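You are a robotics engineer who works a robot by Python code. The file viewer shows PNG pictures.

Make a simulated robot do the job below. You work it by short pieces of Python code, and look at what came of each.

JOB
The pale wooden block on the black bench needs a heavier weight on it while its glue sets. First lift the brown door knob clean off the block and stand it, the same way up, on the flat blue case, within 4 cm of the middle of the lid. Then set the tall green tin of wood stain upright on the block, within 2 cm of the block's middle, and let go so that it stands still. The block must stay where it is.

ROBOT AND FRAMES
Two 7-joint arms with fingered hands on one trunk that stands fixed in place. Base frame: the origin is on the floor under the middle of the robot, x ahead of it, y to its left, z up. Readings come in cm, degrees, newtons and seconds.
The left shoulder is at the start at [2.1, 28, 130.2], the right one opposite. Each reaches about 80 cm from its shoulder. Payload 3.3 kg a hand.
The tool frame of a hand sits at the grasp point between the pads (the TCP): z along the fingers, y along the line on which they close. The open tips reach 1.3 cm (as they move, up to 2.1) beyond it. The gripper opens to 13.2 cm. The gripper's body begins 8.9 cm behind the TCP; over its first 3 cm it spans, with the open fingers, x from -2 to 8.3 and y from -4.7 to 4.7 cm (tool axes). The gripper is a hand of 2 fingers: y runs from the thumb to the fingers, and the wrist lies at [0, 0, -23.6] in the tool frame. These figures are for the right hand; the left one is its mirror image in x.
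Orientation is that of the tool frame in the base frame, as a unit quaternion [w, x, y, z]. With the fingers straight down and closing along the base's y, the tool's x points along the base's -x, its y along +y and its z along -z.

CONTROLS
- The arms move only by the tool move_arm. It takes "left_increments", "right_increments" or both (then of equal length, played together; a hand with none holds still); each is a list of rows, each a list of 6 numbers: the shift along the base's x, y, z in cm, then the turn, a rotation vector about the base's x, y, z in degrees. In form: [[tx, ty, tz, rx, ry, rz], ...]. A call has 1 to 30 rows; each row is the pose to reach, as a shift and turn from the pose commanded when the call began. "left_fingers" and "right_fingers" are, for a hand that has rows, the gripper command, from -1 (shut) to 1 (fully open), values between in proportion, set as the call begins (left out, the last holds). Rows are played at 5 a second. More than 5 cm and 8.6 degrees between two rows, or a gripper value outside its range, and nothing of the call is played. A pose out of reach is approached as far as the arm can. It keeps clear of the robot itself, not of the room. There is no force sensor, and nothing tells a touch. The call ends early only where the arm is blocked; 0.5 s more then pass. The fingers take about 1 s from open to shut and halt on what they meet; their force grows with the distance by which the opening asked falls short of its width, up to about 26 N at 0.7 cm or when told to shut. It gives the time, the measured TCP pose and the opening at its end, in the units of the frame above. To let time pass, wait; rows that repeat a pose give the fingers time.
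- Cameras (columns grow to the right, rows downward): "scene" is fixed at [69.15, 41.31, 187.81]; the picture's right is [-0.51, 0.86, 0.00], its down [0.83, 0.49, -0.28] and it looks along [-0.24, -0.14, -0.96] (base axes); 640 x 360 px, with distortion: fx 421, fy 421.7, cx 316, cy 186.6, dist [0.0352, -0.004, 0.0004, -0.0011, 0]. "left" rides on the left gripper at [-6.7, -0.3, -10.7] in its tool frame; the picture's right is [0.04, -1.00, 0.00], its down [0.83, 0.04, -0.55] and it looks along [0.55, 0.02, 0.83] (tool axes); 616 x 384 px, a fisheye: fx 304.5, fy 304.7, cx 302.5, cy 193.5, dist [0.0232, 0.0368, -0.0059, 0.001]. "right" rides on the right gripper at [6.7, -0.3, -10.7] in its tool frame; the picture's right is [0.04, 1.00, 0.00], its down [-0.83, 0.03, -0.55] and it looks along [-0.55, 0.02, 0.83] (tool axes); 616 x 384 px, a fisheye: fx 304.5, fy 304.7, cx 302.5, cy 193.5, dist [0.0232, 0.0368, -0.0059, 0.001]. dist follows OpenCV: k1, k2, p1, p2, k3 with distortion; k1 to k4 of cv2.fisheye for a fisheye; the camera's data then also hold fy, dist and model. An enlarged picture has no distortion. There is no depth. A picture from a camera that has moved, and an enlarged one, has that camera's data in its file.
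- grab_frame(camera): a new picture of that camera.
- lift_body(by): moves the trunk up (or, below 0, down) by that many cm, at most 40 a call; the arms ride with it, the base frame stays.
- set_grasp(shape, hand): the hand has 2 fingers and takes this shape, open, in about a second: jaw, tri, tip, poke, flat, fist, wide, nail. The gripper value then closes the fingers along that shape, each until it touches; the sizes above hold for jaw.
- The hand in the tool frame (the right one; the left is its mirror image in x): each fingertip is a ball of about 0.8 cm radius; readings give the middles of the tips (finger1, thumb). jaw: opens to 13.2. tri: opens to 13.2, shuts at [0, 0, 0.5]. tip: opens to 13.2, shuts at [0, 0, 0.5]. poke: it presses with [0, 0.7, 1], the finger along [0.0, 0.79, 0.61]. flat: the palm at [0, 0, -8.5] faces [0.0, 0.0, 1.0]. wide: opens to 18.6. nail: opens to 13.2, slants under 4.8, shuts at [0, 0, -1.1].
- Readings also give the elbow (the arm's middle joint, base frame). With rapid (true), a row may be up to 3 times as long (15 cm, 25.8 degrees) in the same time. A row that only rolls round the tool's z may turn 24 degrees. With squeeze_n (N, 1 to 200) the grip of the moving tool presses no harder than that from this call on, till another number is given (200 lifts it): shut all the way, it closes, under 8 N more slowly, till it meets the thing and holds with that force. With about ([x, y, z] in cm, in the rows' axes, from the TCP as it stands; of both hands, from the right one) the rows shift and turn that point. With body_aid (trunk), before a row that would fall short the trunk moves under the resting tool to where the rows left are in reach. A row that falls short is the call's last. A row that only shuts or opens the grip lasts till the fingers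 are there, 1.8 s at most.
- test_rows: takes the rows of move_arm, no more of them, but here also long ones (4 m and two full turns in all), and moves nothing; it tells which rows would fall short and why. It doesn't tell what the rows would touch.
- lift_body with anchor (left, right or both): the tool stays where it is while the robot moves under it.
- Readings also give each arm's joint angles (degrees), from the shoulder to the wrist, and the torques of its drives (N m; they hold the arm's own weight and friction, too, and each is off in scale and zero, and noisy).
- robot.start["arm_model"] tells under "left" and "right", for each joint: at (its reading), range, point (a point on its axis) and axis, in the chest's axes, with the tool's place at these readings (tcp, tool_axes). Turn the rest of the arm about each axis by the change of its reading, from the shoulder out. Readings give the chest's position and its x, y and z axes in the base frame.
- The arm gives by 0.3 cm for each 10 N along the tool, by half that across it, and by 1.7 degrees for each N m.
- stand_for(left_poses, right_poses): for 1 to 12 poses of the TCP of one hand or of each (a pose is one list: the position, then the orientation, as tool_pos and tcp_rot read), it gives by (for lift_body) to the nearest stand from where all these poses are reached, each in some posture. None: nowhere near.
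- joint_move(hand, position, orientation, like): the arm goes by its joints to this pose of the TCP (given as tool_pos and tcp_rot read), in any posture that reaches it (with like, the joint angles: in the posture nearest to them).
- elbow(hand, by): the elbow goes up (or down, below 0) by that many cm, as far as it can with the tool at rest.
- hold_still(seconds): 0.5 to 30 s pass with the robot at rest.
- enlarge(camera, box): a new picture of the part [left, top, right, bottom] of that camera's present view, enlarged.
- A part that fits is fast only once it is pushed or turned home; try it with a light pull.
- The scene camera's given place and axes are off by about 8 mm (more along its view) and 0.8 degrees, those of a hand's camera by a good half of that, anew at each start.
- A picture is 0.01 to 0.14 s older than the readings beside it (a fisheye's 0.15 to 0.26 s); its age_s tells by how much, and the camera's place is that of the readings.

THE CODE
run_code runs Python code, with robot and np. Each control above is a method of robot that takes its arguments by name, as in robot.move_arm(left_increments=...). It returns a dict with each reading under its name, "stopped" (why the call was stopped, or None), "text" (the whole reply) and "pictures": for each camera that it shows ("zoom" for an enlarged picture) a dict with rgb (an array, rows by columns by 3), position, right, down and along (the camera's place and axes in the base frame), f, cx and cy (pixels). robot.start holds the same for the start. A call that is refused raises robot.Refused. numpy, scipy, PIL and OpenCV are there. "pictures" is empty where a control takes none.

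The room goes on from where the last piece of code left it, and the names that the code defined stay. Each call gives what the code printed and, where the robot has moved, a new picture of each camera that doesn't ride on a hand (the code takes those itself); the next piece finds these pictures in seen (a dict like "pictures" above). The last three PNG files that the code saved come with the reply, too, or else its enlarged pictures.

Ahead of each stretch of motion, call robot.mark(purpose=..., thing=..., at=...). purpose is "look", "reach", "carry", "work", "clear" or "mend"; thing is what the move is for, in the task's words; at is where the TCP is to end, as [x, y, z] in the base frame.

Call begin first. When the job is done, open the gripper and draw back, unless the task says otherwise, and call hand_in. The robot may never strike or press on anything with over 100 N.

Request:
begin()

```text
The code runs in /workdir/runs/start0.
clock: 0.0
left_tool_pos: [33.72, 43.49, 114.46]
left_tcp_rot: [0.0, 0.0, 1.0, 0.0]
left_finger_gap: 13.2
left_shape: jaw
left_fingertips: [[0.02, 7.44, 0.47], [0.02, -7.53, 0.55]]
left_joint angles: [-19.2, 139.4, 13.8, 110.1, -58.5, 37.5, -133.9]
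left_joint torques: [11.12, 8.61, 3.02, -4.29, -0.03, -0.02, 0.02]
left_elbow: [12.5, 46.54, 150.68]
right_tool_pos: [34.69, 0.68, 114.46]
right_tcp_rot: [-0.001, 0.0, 1.0, -0.002]
right_finger_gap: 13.19
right_shape: jaw
right_fingertips: [[0.01, 7.4, 0.47], [0.03, -7.34, 0.49]]
right_joint angles: [124.3, -12.4, -101.0, 77.1, -79.4, 36.2, 89.7]
right_joint torques: [10.47, 3.81, 4.25, -3.1, 0.1, -0.01, -0.12]
right_elbow: [25.35, -19.28, 145.4]
trunk travel left (down, up): [-58.3, 17.8]
chest position: [0.59, 0.28, 130.0]
chest axes: [[1.0, -0.0002, -0.0097], [0.0002, 1.0, -0.0021], [0.0097, 0.0021, 1.0]]
at 0 s; pictures: scene
```

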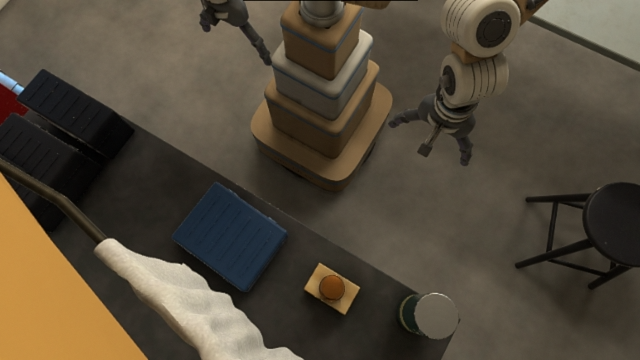

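```python
import numpy as np, cv2
from PIL import Image
print(robot.start.keys())
sc = robot.start['pictures']['scene']
print({k:v for k,v in sc.items() if k!='rgb'})
Image.fromarray(sc['rgb']).resize((1920,1080),Image.LANCZOS).save('scene3.png')
l = robot.grab_frame(camera='left'); r = robot.grab_frame(camera='right')
print(l['text'])
L0=l['pictures']['left']; R0=r['pictures']['right']
print({k:v for k,v in L0.items() if k!='rgb'})
print({k:v for k,v in R0.items() if k!='rgb'})
Image.fromarray(L0['rgb']).resize((1232,768),Image.LANCZOS).save('l0.png')
Image.fromarray(R0['rgb']).resize((1232,768),Image.LANCZOS).save('r0.png')
print(robot.start['arm_model'])
```

```text
dict_keys(['stopped', 'text', 'clock', 'left_tool_pos', 'left_tcp_rot', 'left_finger_gap', 'left_shape', 'left_fingertips', 'left_joint angles', 'left_joint torques', 'left_elbow', 'right_tool_pos', 'right_tcp_rot', 'right_finger_gap', 'right_shape', 'right_fingertips', 'right_joint angles', 'right_joint torques', 'right_elbow', 'trunk travel left (down, up)', 'chest position', 'chest axes', 'pictures', 'arm_model'])
{'position': array([ 69.15,  41.31, 187.81]), 'right': array([-0.5116,  0.8592,  0.    ]), 'down': array([ 0.8255,  0.4915, -0.2774]), 'along': array([-0.2384, -0.1419, -0.9607]), 'f': 421.0, 'cx': 316.0, 'cy': 186.6, 'fy': 421.7, 'dist': array([ 0.0352, -0.004 ,  0.0004, -0.0011,  0.    ]), 'model': 'radial', 'age_s': 0.029}
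taken
{'position': array([ 40.44,  43.15, 125.29]), 'right': array([-4.150e-02, -9.991e-01,  6.000e-04]), 'down': array([-0.8321,  0.0349,  0.5535]), 'along': array([-0.5531,  0.0225, -0.8328]), 'f': 304.5, 'cx': 302.5, 'cy': 193.5, 'fy': 304.7, 'dist': array([ 0.0232,  0.0368, -0.0059,  0.001 ]), 'model': 'fisheye', 'age_s': 0.202}
{'position': array([ 27.83,   0.3 , 125.23]), 'right': array([-0.0414,  0.9992, -0.0023]), 'down': array([0.8332, 0.0358, 0.5517]), 'along': array([ 0.5513,  0.0209, -0.834 ]), 'f': 304.5, 'cx': 302.5, 'cy': 193.5, 'fy': 304.7, 'dist': array([ 0.0232,  0.0368, -0.0059,  0.001 ]), 'model': 'fisheye', 'age_s': 0.168}
{'left': {'at': [-19.19, 139.36, 13.81, 110.06, -58.5, 37.46, -133.92], 'range': [[-66.0, 170.0], [-23.0, 147.0], [-147.0, 147.0], [2.0, 144.0], [-84.0, 84.0], [-115.0, 115.0], [-172.0, 172.0]], 'point': [[1.58, 21.15, 0.14], [1.58, 27.75, 0.15], [3.74, 33.43, 6.43], [11.52, 46.16, 20.6], [29.46, 39.94, 14.31], [32.63, 42.94, 8.74], [32.69, 42.96, 3.24]], 'axis': [[0.0, -1.0, -0.0021], [0.9455, 0.0007, -0.3257], [-0.2471, -0.6498, -0.7188], [0.0197, 0.7383, -0.6742], [-0.5645, -0.5484, -0.617], [-0.6934, 0.7205, -0.0061], [-0.0122, -0.0033, 0.9999]], 'slides': [False, False, False, False, False, False, False], 'tcp': [32.92, 43.02, -14.89], 'tool_axes': [[-0.9999, 0.0003, -0.0122], [0.0003, 1.0, 0.0033], [0.0122, 0.0033, -0.9999]]}, 'right': {'at': [124.27, -12.42, -101.03, 77.13, -79.39, 36.23, 89.73], 'range': [[-66.0, 170.0], [-23.0, 147.0], [-147.0, 147.0], [2.0, 144.0], [-84.0, 84.0], [-115.0, 115.0], [-172.0, 172.0]], 'point': [[1.58, -21.69, 0.05], [1.58, -28.29, 0.04], [8.62, -26.42, 4.87], [24.84, -19.35, 15.36], [29.39, 0.1, 14.18], [33.64, 0.09, 8.52], [33.7, 0.1, 3.03]], 'axis': [[0.0, -1.0, -0.0021], [0.5658, 0.0017, -0.8246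], [0.8053, 0.214, 0.553], [-0.5893, 0.1852, 0.7864], [0.7997, -0.0051, 0.6004], [0.0048, 1.0, 0.0021], [0.0116, 0.0021, -0.9999]], 'slides': [False, False, False, False, False, False, False], 'tcp': [33.91, 0.14, -15.11], 'tool_axes': [[-0.9999, 0.0002, -0.0116], [0.0001, 1.0, 0.0021], [0.0116, 0.0021, -0.9999]]}}
at 0 s; pictures: scene3.png, l0.png, r0.png
```

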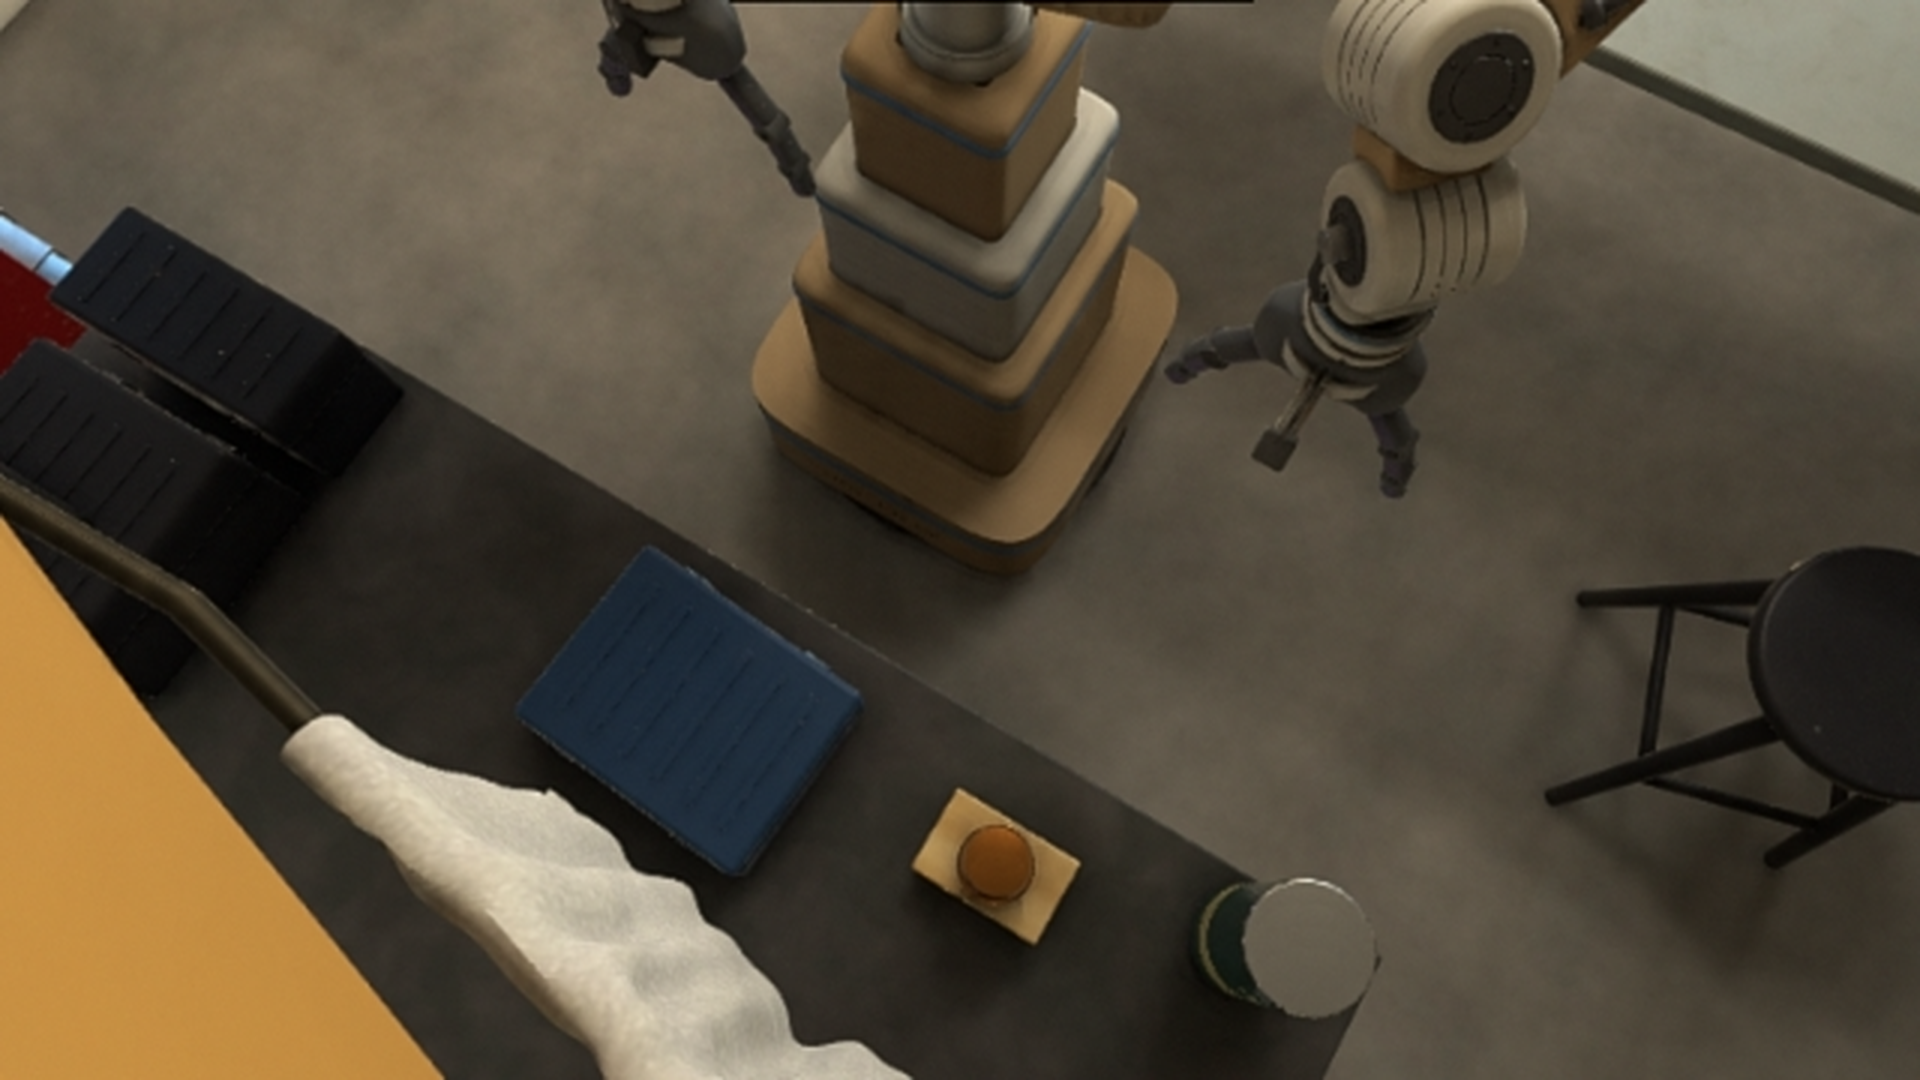

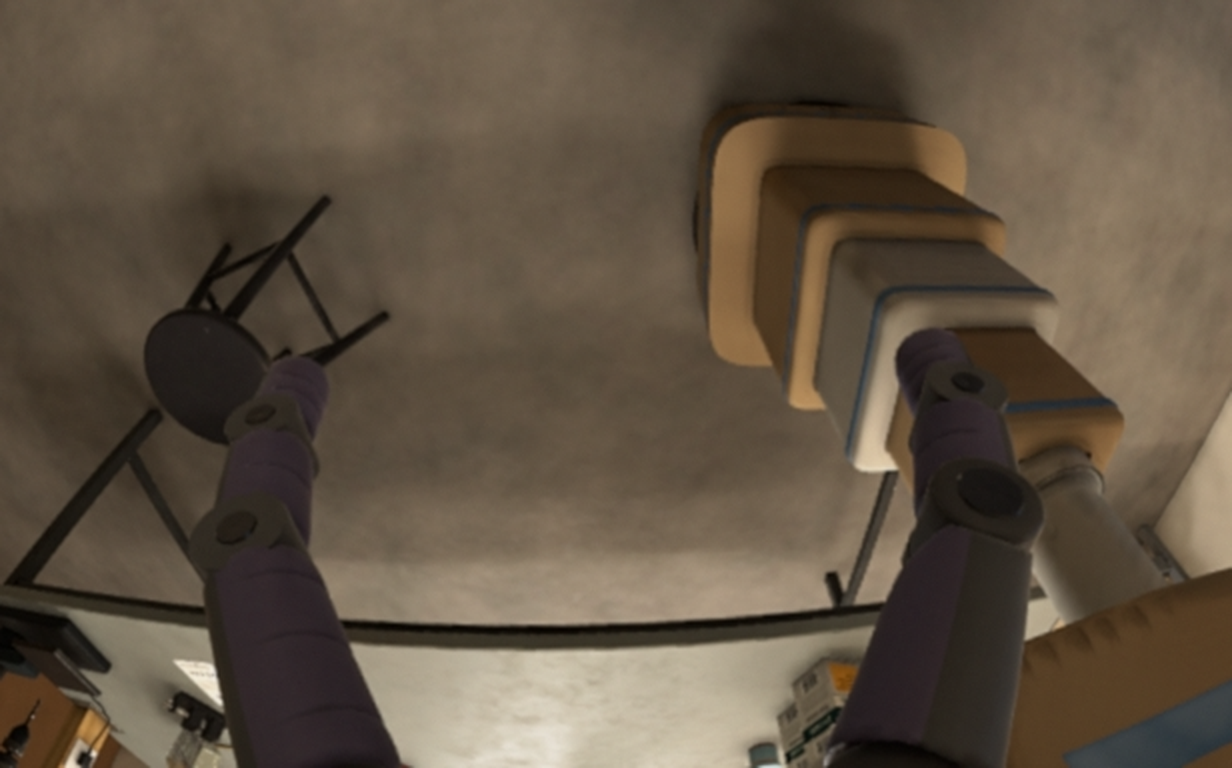

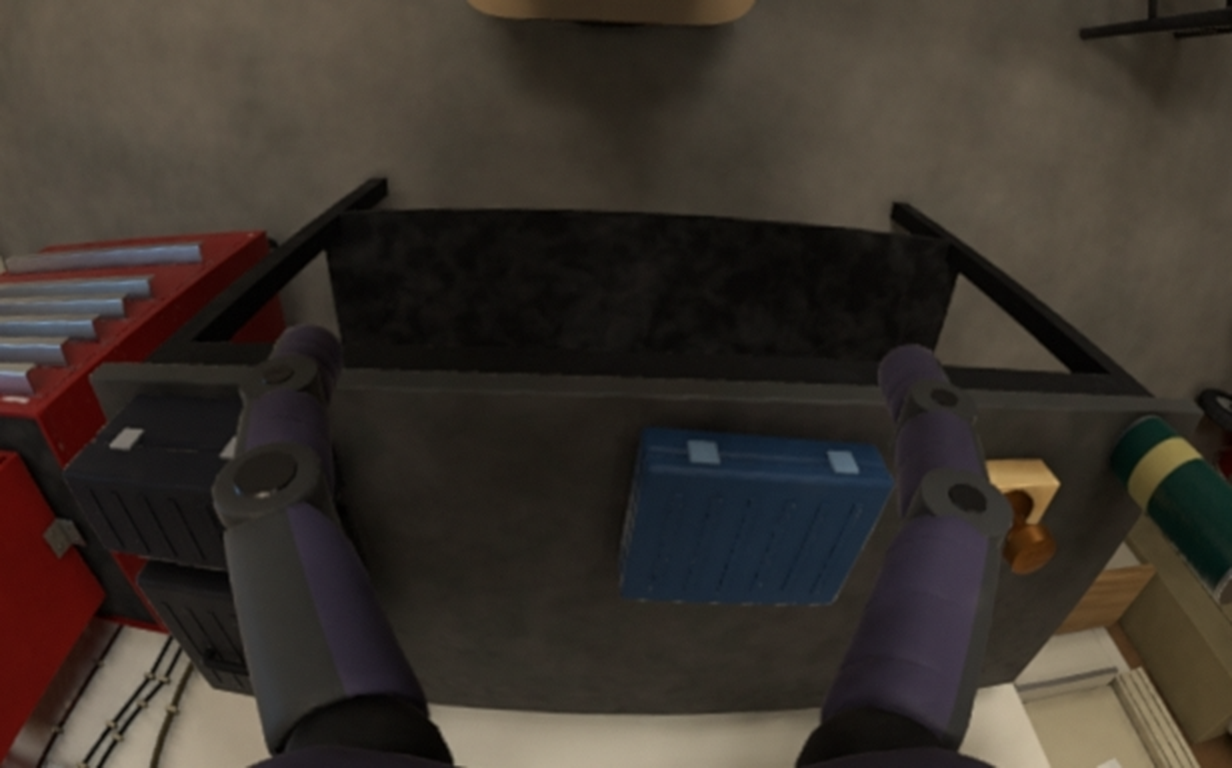

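```python
def zoom(cam, box, name):
    z = robot.enlarge(camera=cam, box=box)['pictures']['zoom']
    Image.fromarray(z['rgb']).save(name)
    print(name, z['rgb'].shape, {k:v for k,v in z.items() if k!='rgb'})
    return z
Z1=zoom('scene',[290,245,380,335],'z1.png')
Z2=zoom('scene',[380,270,470,360],'z2.png')
Z3=zoom('right',[470,190,616,320],'z3.png')
```

```text
z1.png (358, 640, 3) {'position': array([ 69.15,  41.31, 187.81]), 'right': array([-0.5116,  0.8592,  0.    ]), 'down': array([ 0.8255,  0.4915, -0.2774]), 'along': array([-0.2384, -0.1419, -0.9607]), 'f': 1690.8, 'cx': 243.7, 'cy': -233.9, 'age_s': 0.029}
z2.png (358, 640, 3) {'position': array([ 69.15,  41.31, 187.81]), 'right': array([-0.5116,  0.8592,  0.    ]), 'down': array([ 0.8255,  0.4915, -0.2774]), 'along': array([-0.2384, -0.1419, -0.9607]), 'f': 1692.4, 'cx': -116.2, 'cy': -333.0, 'age_s': 0.029}
z3.png (616, 616, 3) {'position': array([ 27.83,   0.3 , 125.23]), 'right': array([-0.0414,  0.9992, -0.0023]), 'down': array([0.8332, 0.0358, 0.5517]), 'along': array([ 0.5513,  0.0209, -0.834 ]), 'f': 622.2, 'cx': -377.1, 'cy': 112.7, 'age_s': 0.168}
at 0 s; pictures: z1.png, z2.png, z3.png
```

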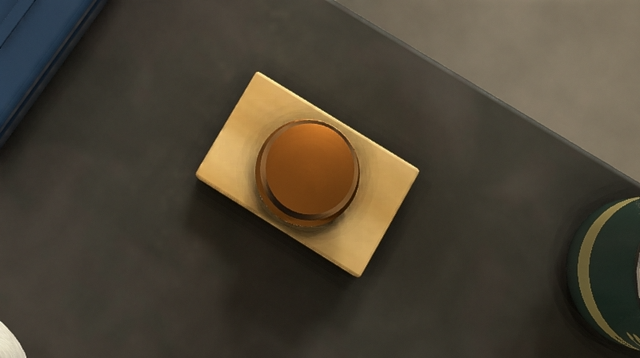

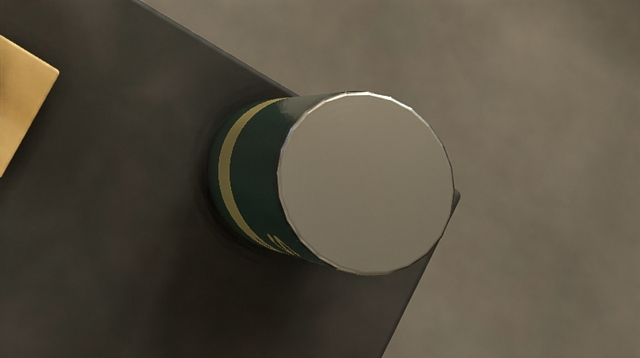

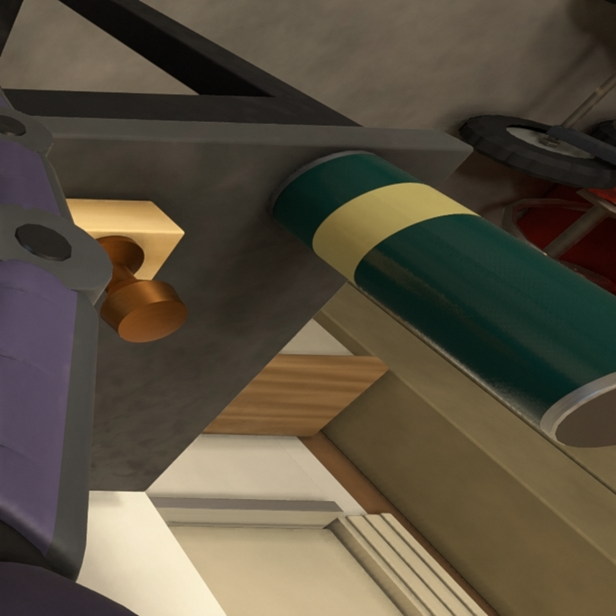

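```python
Z4=zoom('right',[485,220,545,295],'z4.png')
Z5=zoom('scene',[165,175,295,300],'z5.png')
Z6=zoom('right',[300,200,460,320],'z6.png')
```

```text
z4.png (616, 616, 3) {'position': array([ 27.83,   0.3 , 125.23]), 'right': array([-0.0414,  0.9992, -0.0023]), 'down': array([0.8332, 0.0358, 0.5517]), 'along': array([ 0.5513,  0.0209, -0.834 ]), 'f': 1774.5, 'cx': -1196.5, 'cy': -158.0, 'age_s': 0.168}
z5.png (358, 640, 3) {'position': array([ 69.15,  41.31, 187.81]), 'right': array([-0.5116,  0.8592,  0.    ]), 'down': array([ 0.8255,  0.4915, -0.2774]), 'along': array([-0.2384, -0.1419, -0.9607]), 'f': 1212.9, 'cx': 566.3, 'cy': 33.2, 'age_s': 0.029}
z6.png (616, 616, 3) {'position': array([ 27.83,   0.3 , 125.23]), 'right': array([-0.0414,  0.9992, -0.0023]), 'down': array([0.8332, 0.0358, 0.5517]), 'along': array([ 0.5513,  0.0209, -0.834 ]), 'f': 1019.0, 'cx': 8.5, 'cy': 53.1, 'age_s': 0.168}
at 0 s; pictures: z4.png, z5.png, z6.png
```

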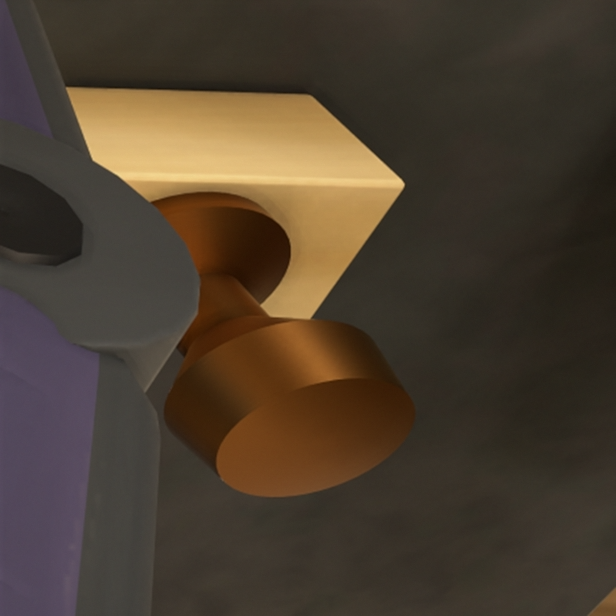

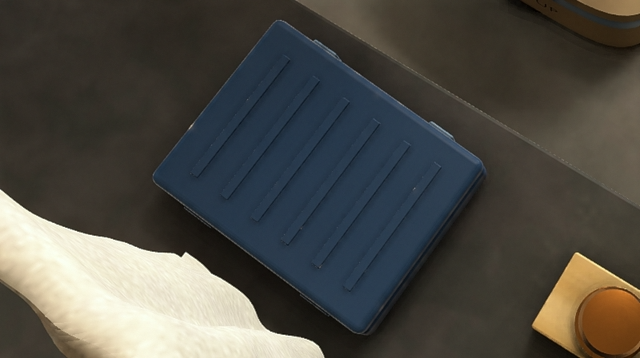

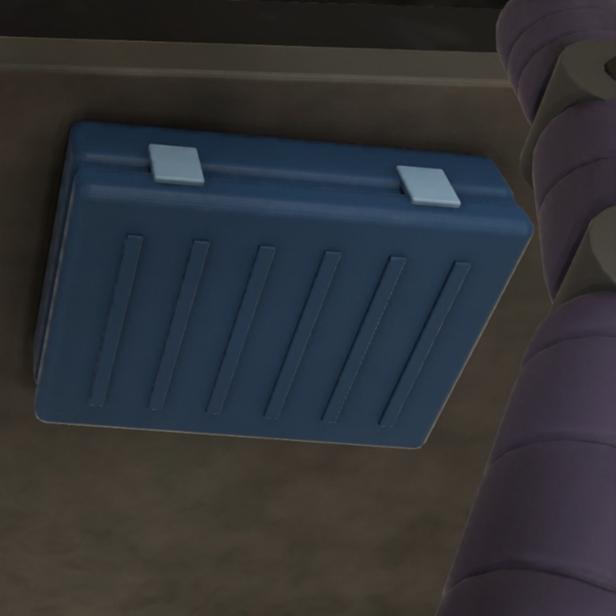

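```python
from scipy.spatial.transform import Rotation as Rot
from scipy.optimize import least_squares
def ray(c,u,v):
    f=c['f']; fy=c.get('fy',f)
    m=c.get('model')
    K=np.array([[f,0,c['cx']],[0,fy,c['cy']],[0,0,1.]])
    p=np.array([[[u,v]]],float)
    if m=='fisheye': x,y=cv2.fisheye.undistortPoints(p,K,np.array(c['dist']))[0,0]
    elif m=='radial': x,y=cv2.undistortPoints(p,K,np.array(c['dist']))[0,0]
    else: x,y=(u-c['cx'])/f,(v-c['cy'])/fy
    d=np.array(c['along'])+x*np.array(c['right'])+y*np.array(c['down'])
    return np.array(c['position'],float), d/np.linalg.norm(d)
def proj(c,P):
    P=np.atleast_2d(P)-c['position']
    X=np.stack([P@c['right'],P@c['down'],P@c['along']],1)
    f=c['f']; fy=c.get('fy',f); m=c.get('model')
    K=np.array([[f,0,c['cx']],[0,fy,c['cy']],[0,0,1.]])
    if m=='fisheye': return cv2.fisheye.projectPoints(X[None],np.zeros(3),np.zeros(3),K,np.array(c['dist']))[0][0]
    if m=='radial': return cv2.projectPoints(X,np.zeros(3),np.zeros(3),K,np.array(c['dist']))[0][:,0]
    return np.stack([f*X[:,0]/X[:,2]+c['cx'],fy*X[:,1]/X[:,2]+c['cy']],1)
def tri(*obs):
    A=np.zeros((3,3));b=np.zeros(3);rs=[]
    for c,u,v in obs:
        o,d=ray(c,u,v);M=np.eye(3)-np.outer(d,d);A+=M;b+=M@o;rs.append((o,M))
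    P=np.linalg.solve(A,b)
    return P.round(2),[round(float(np.linalg.norm(M@(P-o))),2) for o,M in rs]
def onz(c,u,v,z):
    o,d=ray(c,u,v);return (o+d*(z-o[2])/d[2]).round(2)
print('block corner',tri((Z1,419,171),(Z4,404,183)))
print('knob top',tri((Z1,311,168),(Z4,316,437)))
print('bench corner',tri((Z2,461,194),(Z3,472,150)))
a=[(287,57),(316,77),(346,98),(376,120),(407,143),(438,165),(196,176),(225,198),(255,220),(285,243),(317,266),(349,289)]
b=[(134,236),(202,241),(267,247),(333,252),(398,258),(463,263),(97,406),(156,409),(214,413),(272,417),(330,422),(387,427)]
for p,q in zip(a,b): print(tri((Z5,*p),(Z6,*q)))
```

```text
block corner (array([60.75, 47.03, 89.  ]), [0.81, 0.81])
knob top (array([64.03, 41.64, 95.21]), [0.72, 0.72])
bench corner (array([54.6 , 70.72, 84.87]), [0.88, 0.88])
(array([59.07,  7.76, 91.68]), [0.74, 0.74])
(array([59.28, 10.81, 91.67]), [0.71, 0.71])
(array([59.54, 13.84, 91.6 ]), [0.76, 0.76])
(array([59.83, 16.93, 91.48]), [0.76, 0.76])
(array([60.17, 20.08, 91.35]), [0.8, 0.8])
(array([60.42, 23.19, 91.28]), [0.8, 0.8])
(array([70.86,  7.12, 91.73]), [0.7, 0.7])
(array([71.13, 10.15, 91.62]), [0.66, 0.66])
(array([71.37, 13.18, 91.57]), [0.67, 0.67])
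(array([71.66, 16.25, 91.5 ]), [0.66, 0.66])
(array([71.91, 19.38, 91.49]), [0.72, 0.72])
(array([72.15, 22.48, 91.49]), [0.78, 0.78])
at 0 s; pictures: none, as the robot has not moved
```

```python
for p in [(257,71),(420,171),(359,277),(196,175)]: print('block',onz(Z1,*p,89))
for p in [(266,168),(355,168),(311,123),(311,214),(260,172),(360,172)]: print('knob',onz(Z1,*p,95.2))
for p in [(279,19),(486,166),(362,335),(152,179)]: print('case',onz(Z5,*p,91.3))
print('block bottom',[onz(Z4,310,95,z) for z in (84,85,86)])
# tin top
for z in (105,108,110,112,114):
    q=np.array([onz(Z2,*p,z) for p in [(277,182),(455,185),(364,91),(368,275)]])
    print(z,q.mean(0),np.linalg.norm(q[0]-q[1]),np.linalg.norm(q[2]-q[3]))
print('tin base left edge',onz(Z2,208,178,85))
for p in [(272,207),(300,175),(345,153),(375,155)]: print('tin base R',onz(Z3,*p,85))
for z in (105,108,110,112):
    print(z,[onz(Z3,*p,z) for p in [(542,428),(570,398),(615,375)]])
for p in [(366,350),(1380,958),(700,550)]: print('edge',onz(sc,p[0]/3,p[1]/3,85))
Z7=zoom('scene',[0,120,320,360],'z7.png')
Z8=zoom('scene',[380,80,500,180],'z8.png')
Z9=zoom('scene',[190,0,290,80],'z9.png')
```

```text
block [60.   36.76 89.  ]
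block [60.1 47.6 89. ]
block [66.89 47.48 89.  ]
block [66.81 36.76 89.  ]
knob [64.74 40.07 95.2 ]
knob [62.31 44.15 95.2 ]
knob [61.47 40.95 95.2 ]
knob [65.56 43.32 95.2 ]
knob [65.08 39.9  95.2 ]
knob [62.35 44.48 95.2 ]
case [56.36  5.91 91.3 ]
case [58.03 27.19 91.3 ]
case [74.13 25.91 91.3 ]
case [72.6   4.78 91.3 ]
block bottom [array([62.4, 47.9, 84. ]), array([61.56, 46.75, 85.  ]), array([60.72, 45.59, 86.  ])]
105 [ 58.6375  61.325  105.    ] 8.327718775270938 8.256803255497857
108 [ 59.02  60.6  108.  ] 8.022574399779653 7.952666219576926
110 [ 59.2725  60.115  110.    ] 7.816680881294824 7.755694681974015
112 [ 59.5275  59.6325 112.    ] 7.610788395429215 7.554475494698494
114 [ 59.7825  59.1475 114.    ] 7.413568641349453 7.3532577814190585
tin base left edge [60.57 58.15 85.  ]
tin base R [61.73 57.41 85.  ]
tin base R [58.19 57.55 85.  ]
tin base R [55.82 59.71 85.  ]
tin base R [55.91 62.27 85.  ]
105 [array([ 60.92,  55.24, 105.  ]), array([ 57.95,  54.23, 105.  ]), array([ 55.8 ,  54.77, 105.  ])]
108 [array([ 56.01,  47.1 , 108.  ]), array([ 53.48,  46.23, 108.  ]), array([ 51.65,  46.69, 108.  ])]
110 [array([ 52.74,  41.66, 110.  ]), array([ 50.51,  40.9 , 110.  ]), array([ 48.89,  41.31, 110.  ])]
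112 [array([ 49.47,  36.23, 112.  ]), array([ 47.53,  35.57, 112.  ]), array([ 46.12,  35.92, 112.  ])]
edge [ 53.35 -27.78  85.  ]
edge [54.   71.13 85.  ]
edge [53.65  7.62 85.  ]
z7.png (358, 640, 3) {'position': array([ 69.15,  41.31, 187.81]), 'right': array([-0.5116,  0.8592,  0.    ]), 'down': array([ 0.8255,  0.4915, -0.2774]), 'along': array([-0.2384, -0.1419, -0.9607]), 'f': 632.6, 'cx': 496.1, 'cy': 99.7, 'age_s': 0.029}
z8.png (358, 640, 3) {'position': array([ 69.15,  41.31, 187.81]), 'right': array([-0.5116,  0.8592,  0.    ]), 'down': array([ 0.8255,  0.4915, -0.2774]), 'along': array([-0.2384, -0.1419, -0.9607]), 'f': 1515.6, 'cx': -124.7, 'cy': 382.1, 'age_s': 0.029}
z9.png (358, 640, 3) {'position': array([ 69.15,  41.31, 187.81]), 'right': array([-0.5116,  0.8592,  0.    ]), 'down': array([ 0.8255,  0.4915, -0.2774]), 'along': array([-0.2384, -0.1419, -0.9607]), 'f': 1907.9, 'cx': 662.1, 'cy': 837.9, 'age_s': 0.029}
at 0 s; pictures: z7.png, z8.png, z9.png
```

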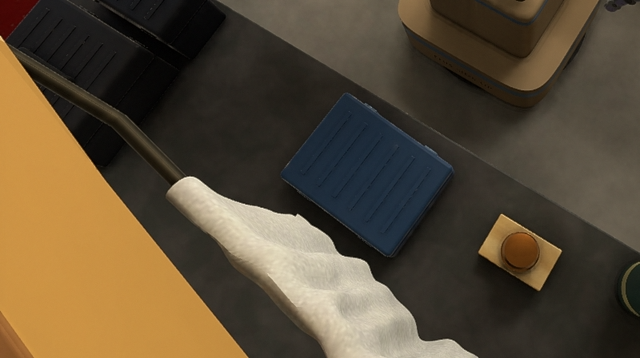

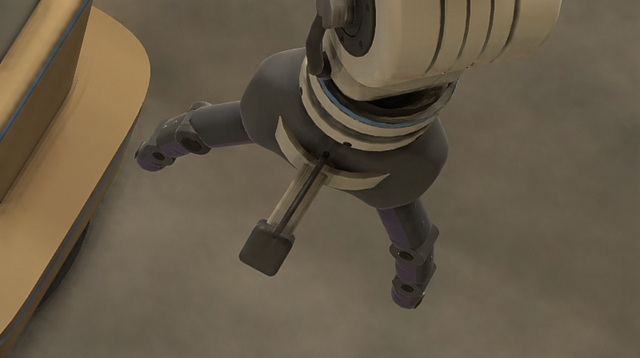

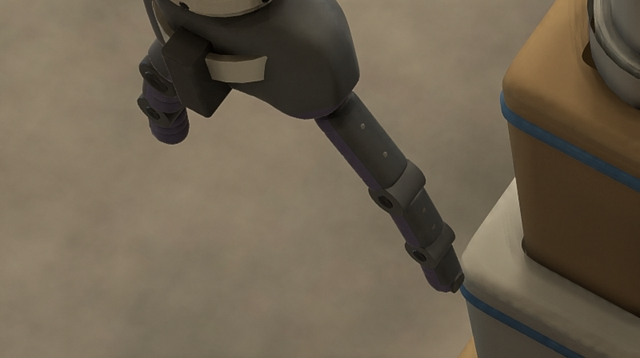

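```python
def q2R(q): return Rot.from_quat([q[1],q[2],q[3],q[0]])
def R2q(R):
    x,y,z,w=R.as_quat(); return [float(w),float(x),float(y),float(z)]
S=robot.start
for h,Z in (('left',Z8),('right',Z9)):
    R=q2R(S[h+'_tcp_rot']);P=np.array(S[h+'_tool_pos'])
    tips=P+R.apply(S[h+'_fingertips'])
    print(h,tips.round(2),proj(Z,tips).round(1))
    print(' in hand cam',(proj(L0 if h=='left' else R0,tips)*2).round(1))
RD=Rot.from_matrix(np.diag([-1.,1,-1]))
def ori(yaw,pitch): return Rot.from_euler('z',yaw,degrees=True)*Rot.from_euler('y',-pitch,degrees=True)*RD
def pose(p,yaw,pitch): return [float(x) for x in p]+R2q(ori(yaw,pitch))
for pit in (45,55,65,75):
    ps=[pose((63.5,42,94),8,pit),pose((63.5,42,101),8,pit),pose((65.3,16,96.7),-10,pit),pose((59,61.3,101),25,pit),pose((63.5,42,105),10,pit)]
    print(pit,robot.stand_for(left_poses=ps)['text'])
def rowsto(wps,P0,R0_):
    return [list(np.round(np.array(p)-P0,3))+list(np.round((R*R0_.inv()).as_rotvec(degrees=True),3)) for p,R in wps]
P0=np.array(S['left_tool_pos']);Q0=q2R(S['left_tcp_rot'])
for pit in (50,60,70):
    w=[((53,40.5,102),ori(8,pit)),((63.5,42,94),ori(8,pit)),((63.5,42,101),ori(8,pit)),((65.3,16,101),ori(-10,pit)),((65.3,16,96.7),ori(-10,pit)),((55,18,104),ori(-10,pit)),((47,55,106),ori(25,70)),((59,61.3,101),ori(25,70)),((59,61.3,108),ori(25,70)),((63.5,42,108),ori(10,70)),((63.5,42,105),ori(10,70))]
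    print(pit,robot.test_rows(left_increments=[[float(x) for x in r] for r in rowsto(w,P0,Q0)])['text'])
```

```text
left [[ 33.7   50.93 113.99]
 [ 33.7   35.96 113.91]] [[388.3 303.3]
 [131.1 166.8]]
 in hand cam [[290.  371.3]
 [923.7 346.7]]
right [[ 34.68   8.08 113.96]
 [ 34.66  -6.66 114.  ]] [[413.8 285.1]
 [138.8 136.9]]
 in hand cam [[920.1 377.2]
 [293.9 354.4]]
45 by: -20.0
55 by: -20.0
65 by: -10.0
75 by: -10.0
50 left hand would fall short: row 2, 3, 4, 5, 6, 7, 8, 9, 11 (row 2: joint 1, 2 at its end (1 is at the shoulder); short by 8.0 cm and 0.0 degrees; another posture of the arm reaches the last pose; with body_aid the robot looks for a place from which the rows are in reach)
left fingertips at the last pose, as now bent (base frame): [[62.5, 49.3, 105.0], [65.1, 34.6, 105.0]]
60 left hand would fall short: row 2, 3, 4, 5, 6, 7, 8, 9, 11 (row 2: joint 1, 2 at its end (1 is at the shoulder); short by 10.7 cm and 0.0 degrees; another posture of the arm reaches the last pose; with body_aid the robot looks for a place from which the rows are in reach)
left fingertips at the last pose, as now bent (base frame): [[62.5, 49.3, 105.0], [65.1, 34.6, 105.0]]
70 left hand would fall short: row 1, 2, 3, 4, 5, 6, 7, 8, 9, 11 (row 1: joint 1, 2 at its end (1 is at the shoulder); short by 1.3 cm and 4.0 degrees; another posture of the arm reaches the last pose; with body_aid the robot looks for a place from which the rows are in reach)
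left fingertips at the last pose, as now bent (base frame): [[62.5, 49.3, 105.0], [65.1, 34.6, 105.0]]
at 0 s; pictures: scene
```

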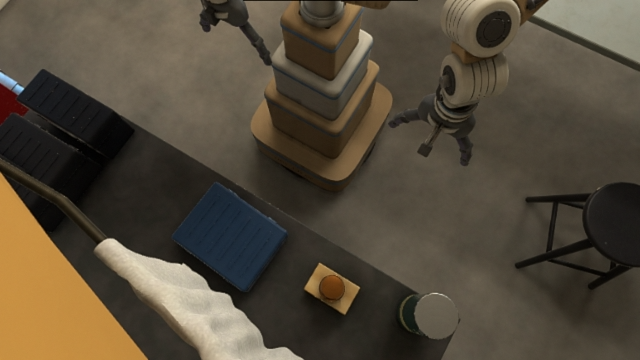

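```python
AM=S['arm_model']['left']
q_at=np.array(AM['at']);lim=np.array(AM['range']);pts=np.array(AM['point']);axs=np.array(AM['axis']);axs/=np.linalg.norm(axs,axis=1)[:,None]
Cp=np.array(S['chest position']);Ca=np.array(S['chest axes']).T
T0=np.array(AM['tool_axes']).T
def fk(q,dz=0,allp=False):
    R=np.eye(3);t=np.zeros(3);out=[]
    for i in range(7):
        out.append(R@pts[i]+t)
        Ri=Rot.from_rotvec(axs[i]*np.radians(q[i]-q_at[i])).as_matrix()
        t=t+R@(pts[i]-Ri@pts[i]);R=R@Ri
    p=Ca@(R@np.array(AM['tcp'])+t)+Cp+[0,0,dz]
    Rt=Rot.from_matrix(Ca@R@T0)
    if allp: return p,Rt,np.array([Ca@o+Cp+[0,0,dz] for o in out])
    return p,Rt
print(fk(q_at)[0])
def ik(p,R,q0,dz=0,w=0.002):
    def f(q):
        a,b=fk(q,dz);return np.r_[a-p,(b*R.inv()).as_rotvec(degrees=True)*0.5,w*(q-q0)]
    s=least_squares(f,np.clip(q0,lim[:,0]+3.1,lim[:,1]-3.1),bounds=(lim[:,0]+3,lim[:,1]-3))
    return s.x,np.linalg.norm(s.fun[:6])
rng=np.random.default_rng(0)
for dz in (0,-10,-20):
  for pit in (50,65):
    print('dz',dz,'pit',pit)
    sols=[]
    for k in range(25):
        q0=rng.uniform(lim[:,0],lim[:,1]) if k else q_at
        q,e=ik(np.array([63.5,42,94]),ori(8,pit),q0,dz)
        if e<0.1: sols.append(q)
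    sols.sort(key=lambda q:np.abs(q-q_at).sum())
    for q in sols[::max(1,len(sols)//7)]: print('  ',q.round(0),fk(q,dz,True)[2][3].round(0))
```

```text
[ 33.374171  43.262147 114.700334]
dz 0 pit 50
   [  66.   45.  -88.   67.  -20.  -27. -169.] [ 23.  47. 121.]
   [  66.   45.  -88.   67.  -20.  -27. -169.] [ 23.  47. 121.]
   [  77.   44. -108.   68.  -16.  -24. -156.] [ 24.  46. 124.]
   [ 32.   6.  18.  68.  -8. -51.  86.] [ 20.  32. 107.]
   [ 35.  29. -18.  67. -22. -42. 136.] [ 19.  42. 110.]
   [ 37.  32. -24.  67. -23. -41. 143.] [ 19.  43. 111.]
   [ 87.  -9. 129.  67.  21. -29. -50.] [ 31.  25. 127.]
   [ 49.  42. -55.  67. -23. -33. 169.] [ 21.  46. 116.]
dz 0 pit 65
   [  66.   45. -108.   70.   13.  -32. -169.] [ 22.  47. 120.]
   [  83.   37. -144.   70.   14.  -37. -142.] [ 26.  44. 125.]
   [ 27.  -2.  31.  70. -12. -31.  74.] [ 18.  28. 105.]
   [ 62. -20. 102.  70. -11. -43.   1.] [ 27.  21. 116.]
   [ 85.  -7. 144.  70.   0. -46. -51.] [ 31.  26. 125.]
   [ 85.  -7. 144.  70.   0. -46. -51.] [ 31.  26. 125.]
   [ 46.  45. -72.  70.   9. -29. 167.] [ 19.  47. 115.]
   [ 46.  45. -73.  70.   9. -29. 168.] [ 19.  47. 115.]
dz -10 pit 50
   [ 109.   40. -142.   80.  -20.  -19. -131.] [ 25.  45. 125.]
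   [ 38.  22.   4.  78. -36. -63. 129.] [ 21.  39. 101.]
   [ 40.  -0.  22.  81.   6. -69.  67.] [23. 29. 99.]
   [ 43.  -6.  27.  80.  20. -68.  49.] [ 24.  26. 101.]
   [ 48. -11.  34.  79.  32. -65.  31.] [ 25.  24. 102.]
   [110.  -4. 144.  80.  24. -21. -72.] [ 30.  28. 127.]
   [ 50.  42. -32.  77. -45. -46. 169.] [ 21.  46. 107.]
   [ 50.  42. -32.  76. -45. -46. 169.] [ 21.  46. 107.]
   [ 67. -20.  63.  77.  45. -51.  -8.] [ 29.  21. 110.]
   [ 87. -20.  97.  77.  43. -37. -35.] [ 30.  21. 118.]
dz -10 pit 65
   [  76.   55.  -99.   87.   -4.  -38. -169.] [ 20.  50. 115.]
   [  76.   55. -100.   87.   -4.  -38. -169.] [ 20.  50. 115.]
   [  85.   53. -115.   87.   -2.  -38. -161.] [ 21.  50. 117.]
   [ 102.   45. -144.   87.    2.  -38. -142.] [ 24.  47. 122.]
   [ 26.  26.  -5.  86. -14. -45. 124.] [16. 41. 98.]
   [ 41. -17.  48.  87.  -5. -53.  48.] [ 22.  22. 100.]
   [ 45. -20.  55.  87.  -3. -53.  39.] [ 23.  20. 101.]
   [ 36.  45. -34.  87. -12. -41. 153.] [ 17.  47. 104.]
   [ 41.  49. -45.  87. -10. -40. 161.] [ 17.  49. 106.]
   [ 49.  52. -58.  87.  -9. -40. 169.] [ 18.  50. 108.]
dz -20 pit 50
   [ -53.  144.   28.   85.  -25.   -9. -123.] [ 23.  44. 123.]
   [  74.   46.  -48.   77.  -65.  -40. -169.] [ 23.  48. 106.]
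   [ 124.   40. -144.   84.  -30.  -11. -127.] [ 23.  45. 121.]
   [ 50.  11.  19.  83. -38. -83. 114.] [26. 34. 94.]
   [ 50.   4.  14.  85.  18. -84.  63.] [26. 31. 93.]
   [124.  -4. 144.  84.  28. -10. -76.] [ 28.  28. 124.]
   [ 56.  -1.  14.  80.  52. -80.  29.] [28. 28. 96.]
dz -20 pit 65
   [ -55.  140.   23.   95.   -9.  -32. -128.] [ 23.  46. 121.]
   [ -59.  134.   34.   95.  -13.  -33. -135.] [ 22.  48. 119.]
   [  73.   58.  -71.   94.  -31.  -41. -169.] [ 19.  51. 106.]
   [ 107.   55. -121.   94.  -21.  -36. -148.] [ 20.  51. 114.]
   [ 38.   4.  21.  95. -15. -67.  91.] [22. 31. 89.]
   [ 41.  39. -13.  93. -38. -54. 155.] [19. 46. 94.]
   [ 48.  48. -29.  93. -37. -49. 169.] [19. 49. 98.]
   [120.  -7. 144.  94.  24. -37. -75.] [ 29.  26. 123.]
at 0 s; pictures: none, as the robot has not moved
```

```python
def ikm(p,R,q0,dz=0):
    mid=lim.mean(1);half=(lim[:,1]-lim[:,0])/2
    def f(q):
        a,b=fk(q,dz);return np.r_[(a-p)*5,(b*R.inv()).as_rotvec(degrees=True)*3,0.5*((q-mid)/half)**5,0.002*(q-q0)]
    s=least_squares(f,np.clip(q0,lim[:,0]+1.1,lim[:,1]-1.1),bounds=(lim[:,0]+1,lim[:,1]-1))
    return s.x,np.linalg.norm(s.fun[:6])
def job(pk,pt): return [((50,40,106),ori(8,pk)),((63.5,42,94),ori(8,pk)),((63.5,42,101),ori(8,pk)),((65.3,16,101),ori(-10,pk)),((65.3,16,96.7),ori(-10,pk)),((55,18,104),ori(-10,pk)),((47,55,106),ori(25,pt)),((59,61.3,101),ori(25,pt)),((59,61.3,108),ori(25,pt)),((63.5,42,108),ori(10,pt)),((63.5,42,105),ori(10,pt)),((50,40,110),ori(10,pt))]
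for name,q0 in (('A',[77,44,-108,68,-16,-24,-156]),('B',[35,29,-18,67,-22,-42,136])):
  for dz in (0,-10):
    print(name,dz);q=np.array(q0,float);first=None
    for p,R in job(55,65):
        q,e=ikm(np.array(p),R,q,dz)
        if first is None: first=q
        print('  ',p,q.round(0),round(e,2),'margin',np.minimum(q-lim[:,0],lim[:,1]-q).min().round(0),'elbow',fk(q,dz,True)[2][3].round(0))
    if dz==0:
      for s in np.linspace(0,1,9):
        a,b,c=fk(q_at+(first-q_at)*s,0,True);print('     path',a.round(0),b.apply([0,0,1]).round(2),c[3].round(0),c[5].round(0))
```

```text
A 0
   (50, 40, 106) [  86.   72. -100.  122.  -36.  -50. -146.] 0.0 margin 22.0 elbow [ 14.  55. 129.]
   (63.5, 42, 94) [  80.   43. -121.   70.   -5.  -28. -151.] 0.0 margin 21.0 elbow [ 24.  46. 125.]
   (63.5, 42, 101) [  90.   49. -118.   80.  -16.  -29. -150.] 0.0 margin 22.0 elbow [ 23.  48. 129.]
   (65.3, 16, 101) [  90.   20. -118.   75.  -22.  -32. -143.] 0.0 margin 29.0 elbow [ 30.  36. 128.]
   (65.3, 16, 96.7) [  85.   18. -121.   70.  -15.  -31. -145.] 0.0 margin 26.0 elbow [ 30.  34. 126.]
   (55, 18, 104) [  91.   36. -110.  109.  -35.  -51. -137.] 0.0 margin 35.0 elbow [ 27.  43. 130.]
   (47, 55, 106) [  74.   87. -105.  117.    5.  -53. -171.] 0.01 margin 1.0 elbow [  6.  57. 128.]
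   (59, 61.3, 101) [  82.   63. -120.   73.    3.  -31. -155.] 0.0 margin 17.0 elbow [ 17.  53. 126.]
   (59, 61.3, 108) [  94.   68. -118.   81.  -10.  -32. -156.] 0.0 margin 16.0 elbow [ 15.  54. 130.]
   (63.5, 42, 108) [  96.   53. -120.   91.  -11.  -40. -152.] 0.0 margin 20.0 elbow [ 22.  50. 131.]
   (63.5, 42, 105) [  92.   52. -122.   88.   -5.  -40. -154.] 0.0 margin 18.0 elbow [ 22.  49. 129.]
   (50, 40, 110) [  91.   75. -110.  128.  -15.  -60. -158.] 0.01 margin 14.0 elbow [ 12.  55. 129.]
     path [ 33.  43. 115.] [ 0.  0. -1.] [ 12.  46. 150.] [ 33.  43. 138.]
     path [ 34.  50. 114.] [ 0.19  0.03 -0.98] [  7.  50. 149.] [ 29.  49. 138.]
     path [ 34.  55. 112.] [ 0.34  0.06 -0.94] [  3.  53. 145.] [ 26.  53. 135.]
     path [ 34.  56. 109.] [ 0.45  0.07 -0.89] [  1.  55. 141.] [ 24.  55. 130.]
     path [ 36.  56. 106.] [ 0.53  0.07 -0.84] [  1.  57. 136.] [ 24.  54. 126.]
     path [ 39.  53. 103.] [ 0.6   0.07 -0.79] [  2.  57. 132.] [ 25.  51. 122.]
     path [ 43.  48. 102.] [ 0.67  0.07 -0.74] [  6.  57. 129.] [ 27.  47. 120.]
     path [ 47.  44. 103.] [ 0.74  0.08 -0.67] [ 10.  56. 128.] [ 29.  42. 119.]
     path [ 50.  40. 106.] [ 0.81  0.11 -0.57] [ 14.  55. 129.] [ 31.  37. 120.]
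A -10
   (50, 40, 106) [ 114.   68. -105.  125.  -64.  -37. -123.] 0.0 margin 19.0 elbow [ 15.  54. 125.]
   (63.5, 42, 94) [  94.   50. -116.   83.  -22.  -29. -149.] 0.0 margin 23.0 elbow [ 23.  49. 120.]
   (63.5, 42, 101) [ 103.   52. -112.   87.  -35.  -27. -146.] 0.0 margin 26.0 elbow [ 22.  49. 123.]
   (65.3, 16, 101) [ 101.   23. -110.   82.  -37.  -29. -138.] 0.0 margin 34.0 elbow [ 30.  37. 124.]
   (65.3, 16, 96.7) [  96.   22. -113.   80.  -31.  -31. -140.] 0.0 margin 32.0 elbow [ 30.  37. 122.]
   (55, 18, 104) [ 107.   35. -104.  114.  -57.  -40. -118.] 0.0 margin 27.0 elbow [ 27.  42. 127.]
   (47, 55, 106) [  93.   90.  -91.  123.  -44.  -50. -145.] 0.0 margin 21.0 elbow [  5.  57. 120.]
   (59, 61.3, 101) [  98.   70. -116.   83.  -16.  -32. -157.] 0.0 margin 15.0 elbow [ 15.  54. 121.]
   (59, 61.3, 108) [ 110.   71. -114.   85.  -30.  -30. -155.] 0.0 margin 17.0 elbow [ 14.  55. 123.]
   (63.5, 42, 108) [ 107.   56. -111.   95.  -33.  -37. -146.] 0.0 margin 26.0 elbow [ 20.  51. 125.]
   (63.5, 42, 105) [ 104.   56. -113.   95.  -27.  -38. -148.] 0.0 margin 24.0 elbow [ 21.  51. 123.]
   (50, 40, 110) [ 118.   69. -106.  131.  -64.  -47. -118.] 0.0 margin 13.0 elbow [ 14.  54. 125.]
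B 0
   (50, 40, 106) [ 20.  21.  21. 118. -83. -68. 171.] 2.14 margin 1.0 elbow [ 14.  39. 106.]
   (63.5, 42, 94) [ 28.  20.  -2.  70. -13. -41. 114.] 0.0 margin 43.0 elbow [ 17.  38. 107.]
   (63.5, 42, 101) [ 31.  14.   9.  80. -18. -56. 108.] 0.0 margin 37.0 elbow [ 19.  36. 107.]
   (65.3, 16, 101) [ 37.   4. -21.  76.  -8. -55. 112.] 0.0 margin 27.0 elbow [ 22.  29. 108.]
   (65.3, 16, 96.7) [ 36.   5. -25.  70.  -5. -47. 113.] 0.0 margin 28.0 elbow [ 21.  29. 108.]
   (55, 18, 104) [ 20.   5. -14. 110. -13. -73. 111.] 0.0 margin 28.0 elbow [ 15.  30. 104.]
   (47, 55, 106) [  7.  11.  39. 116. -32. -60. 116.] 0.0 margin 28.0 elbow [  8.  35. 102.]
   (59, 61.3, 101) [ 27.  20.  27.  72. -12. -39.  97.] 0.0 margin 43.0 elbow [ 16.  39. 107.]
   (59, 61.3, 108) [ 32.  19.  31.  81. -15. -52.  96.] 0.0 margin 42.0 elbow [ 18.  39. 108.]
   (63.5, 42, 108) [ 29.  11.  11.  91. -11. -56. 100.] 0.0 margin 34.0 elbow [ 18.  34. 106.]
   (63.5, 42, 105) [ 27.  12.   9.  88.  -9. -50. 102.] 0.0 margin 35.0 elbow [ 17.  34. 106.]
   (50, 40, 110) [ 17.   2.  34. 126. -64. -71. 135.] 0.01 margin 18.0 elbow [ 13.  31. 103.]
     path [ 33.  43. 115.] [ 0.  0. -1.] [ 12.  46. 150.] [ 33.  43. 138.]
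     path [ 36.  46. 114.] [ 0.21 -0.04 -0.98] [  9.  52. 146.] [ 31.  47. 137.]
     path [ 38.  48. 112.] [ 0.39 -0.06 -0.92] [  7.  55. 140.] [ 29.  50. 134.]
     path [ 41.  50. 111.] [ 0.54 -0.05 -0.84] [  5.  57. 133.] [ 28.  51. 131.]
     path [ 43.  50. 109.] [ 0.65 -0.02 -0.76] [  5.  57. 126.] [ 27.  51. 127.]
     path [ 45.  49. 108.] [ 0.73  0.02 -0.69] [  6.  55. 119.] [ 27.  49. 124.]
     path [ 47.  47. 106.] [ 0.78  0.06 -0.63] [  8.  51. 113.] [ 28.  46. 121.]
     path [ 49.  44. 106.] [ 0.8   0.09 -0.59] [ 11.  46. 108.] [ 30.  42. 120.]
     path [ 50.  40. 106.] [ 0.82  0.12 -0.57] [ 14.  39. 106.] [ 31.  37. 119.]
B -10
   (50, 40, 106) [ 28.  23.  20. 117. -83. -68. 171.] 33.2 margin 1.0 elbow [17. 40. 98.]
   (63.5, 42, 94) [ 33.  19.   6.  83. -27. -59. 120.] 0.0 margin 42.0 elbow [19. 38. 99.]
   (63.5, 42, 101) [ 41.  12.  16.  87. -30. -73. 110.] 0.0 margin 35.0 elbow [ 23.  35. 100.]
   (65.3, 16, 101) [ 45.   1. -14.  84. -20. -71. 117.] 0.0 margin 24.0 elbow [ 25.  28. 101.]
   (65.3, 16, 96.7) [ 41.   3. -18.  82. -15. -64. 116.] 0.0 margin 26.0 elbow [ 23.  29. 100.]
   (55, 18, 104) [ 32.  -1. -17. 116.  16. -92.  84.] 0.0 margin 22.0 elbow [20. 27. 97.]
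   (47, 55, 106) [ 32.   3.  31. 123.  39. -86.  38.] 0.0 margin 21.0 elbow [19. 31. 97.]
   (59, 61.3, 101) [ 45.   5.  46.  84.  -0. -59.  60.] 0.0 margin 28.0 elbow [ 24.  33. 101.]
   (59, 61.3, 108) [ 48.  12.  37.  87.   2. -69.  67.] 0.0 margin 35.0 elbow [ 25.  36. 103.]
   (63.5, 42, 108) [ 42.   5.  17.  96.  -7. -73.  88.] 0.0 margin 28.0 elbow [ 23.  31. 100.]
   (63.5, 42, 105) [ 37.   8.  15.  95. -14. -68.  97.] 0.0 margin 31.0 elbow [22. 33. 99.]
   (50, 40, 110) [ 28.   6.  10. 132.  21. -96.  69.] 0.0 margin 12.0 elbow [18. 32. 96.]
at 0 s; pictures: none, as the robot has not moved
```

```python
PK=55
pre=np.array([52.,40.4,103.5])
qA,e=ikm(pre,ori(8,PK),np.array([86,72,-100,122,-36,-50,-146.]))
print(qA.round(0),e)
dmin=1e9
for s in np.linspace(0,1,21):
    a,b=fk(q_at+(qA-q_at)*s)
    tips=a+b.apply([[0,7.5,.5],[0,-7.5,.5],[-6.7,0,-10.7]])
    dmin=min(dmin,np.linalg.norm(tips[:,:2]-[59,61.3],axis=1).min()-4.1)
print('clearance to tin',dmin)
if dmin>7 and e<0.1:
    robot.mark(purpose='reach',thing='brown door knob',at=[float(x) for x in pre])
    cur=robot.joint_move(hand='left',position=[float(x) for x in pre],orientation=R2q(ori(8,PK)),like=[float(x) for x in qA])
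    print(cur['text'])
    L1=robot.grab_frame(camera='left')['pictures']['left']
    Image.fromarray(L1['rgb']).resize((1232,768),Image.LANCZOS).save('l1.png')
```

```text
[  87.   68. -108.  115.  -24.  -48. -152.] 0.002876949066992385
clearance to tin 11.049653898602108
clock: 3.9
left_tool_pos: [52.09, 40.33, 103.52]
left_tcp_rot: [0.46, -0.062, 0.885, 0.032]
left_finger_gap: 13.2
left_shape: jaw
left_fingertips: [[0.02, 7.44, 0.47], [0.02, -7.53, 0.55]]
left_joint angles: [84.4, 68.9, -104.1, 116.3, -25.6, -49.4, -152.2]
left_joint torques: [12.9, 0.91, 5.15, 0.87, 0.61, -0.29, 0.04]
left_elbow: [15.04, 54.27, 128.22]
right_tool_pos: [34.71, 0.69, 114.47]
right_tcp_rot: [-0.001, 0.0, 1.0, -0.002]
right_finger_gap: 13.19
right_shape: jaw
right_fingertips: [[0.01, 7.4, 0.47], [0.03, -7.34, 0.49]]
right_joint angles: [124.2, -12.5, -101.1, 77.1, -79.4, 36.2, 89.7]
right_joint torques: [10.11, 3.31, 4.61, -3.03, 0.08, -0.07, -0.09]
right_elbow: [25.79, -19.02, 145.04]
trunk travel left (down, up): [-58.3, 17.8]
chest position: [0.52, 0.26, 130.25]
chest axes: [[1.0, 0.0, -0.0098], [0.0, 1.0, -0.0022], [0.0098, 0.0022, 0.9999]]
at 4 s; pictures: scene, l1.png
```

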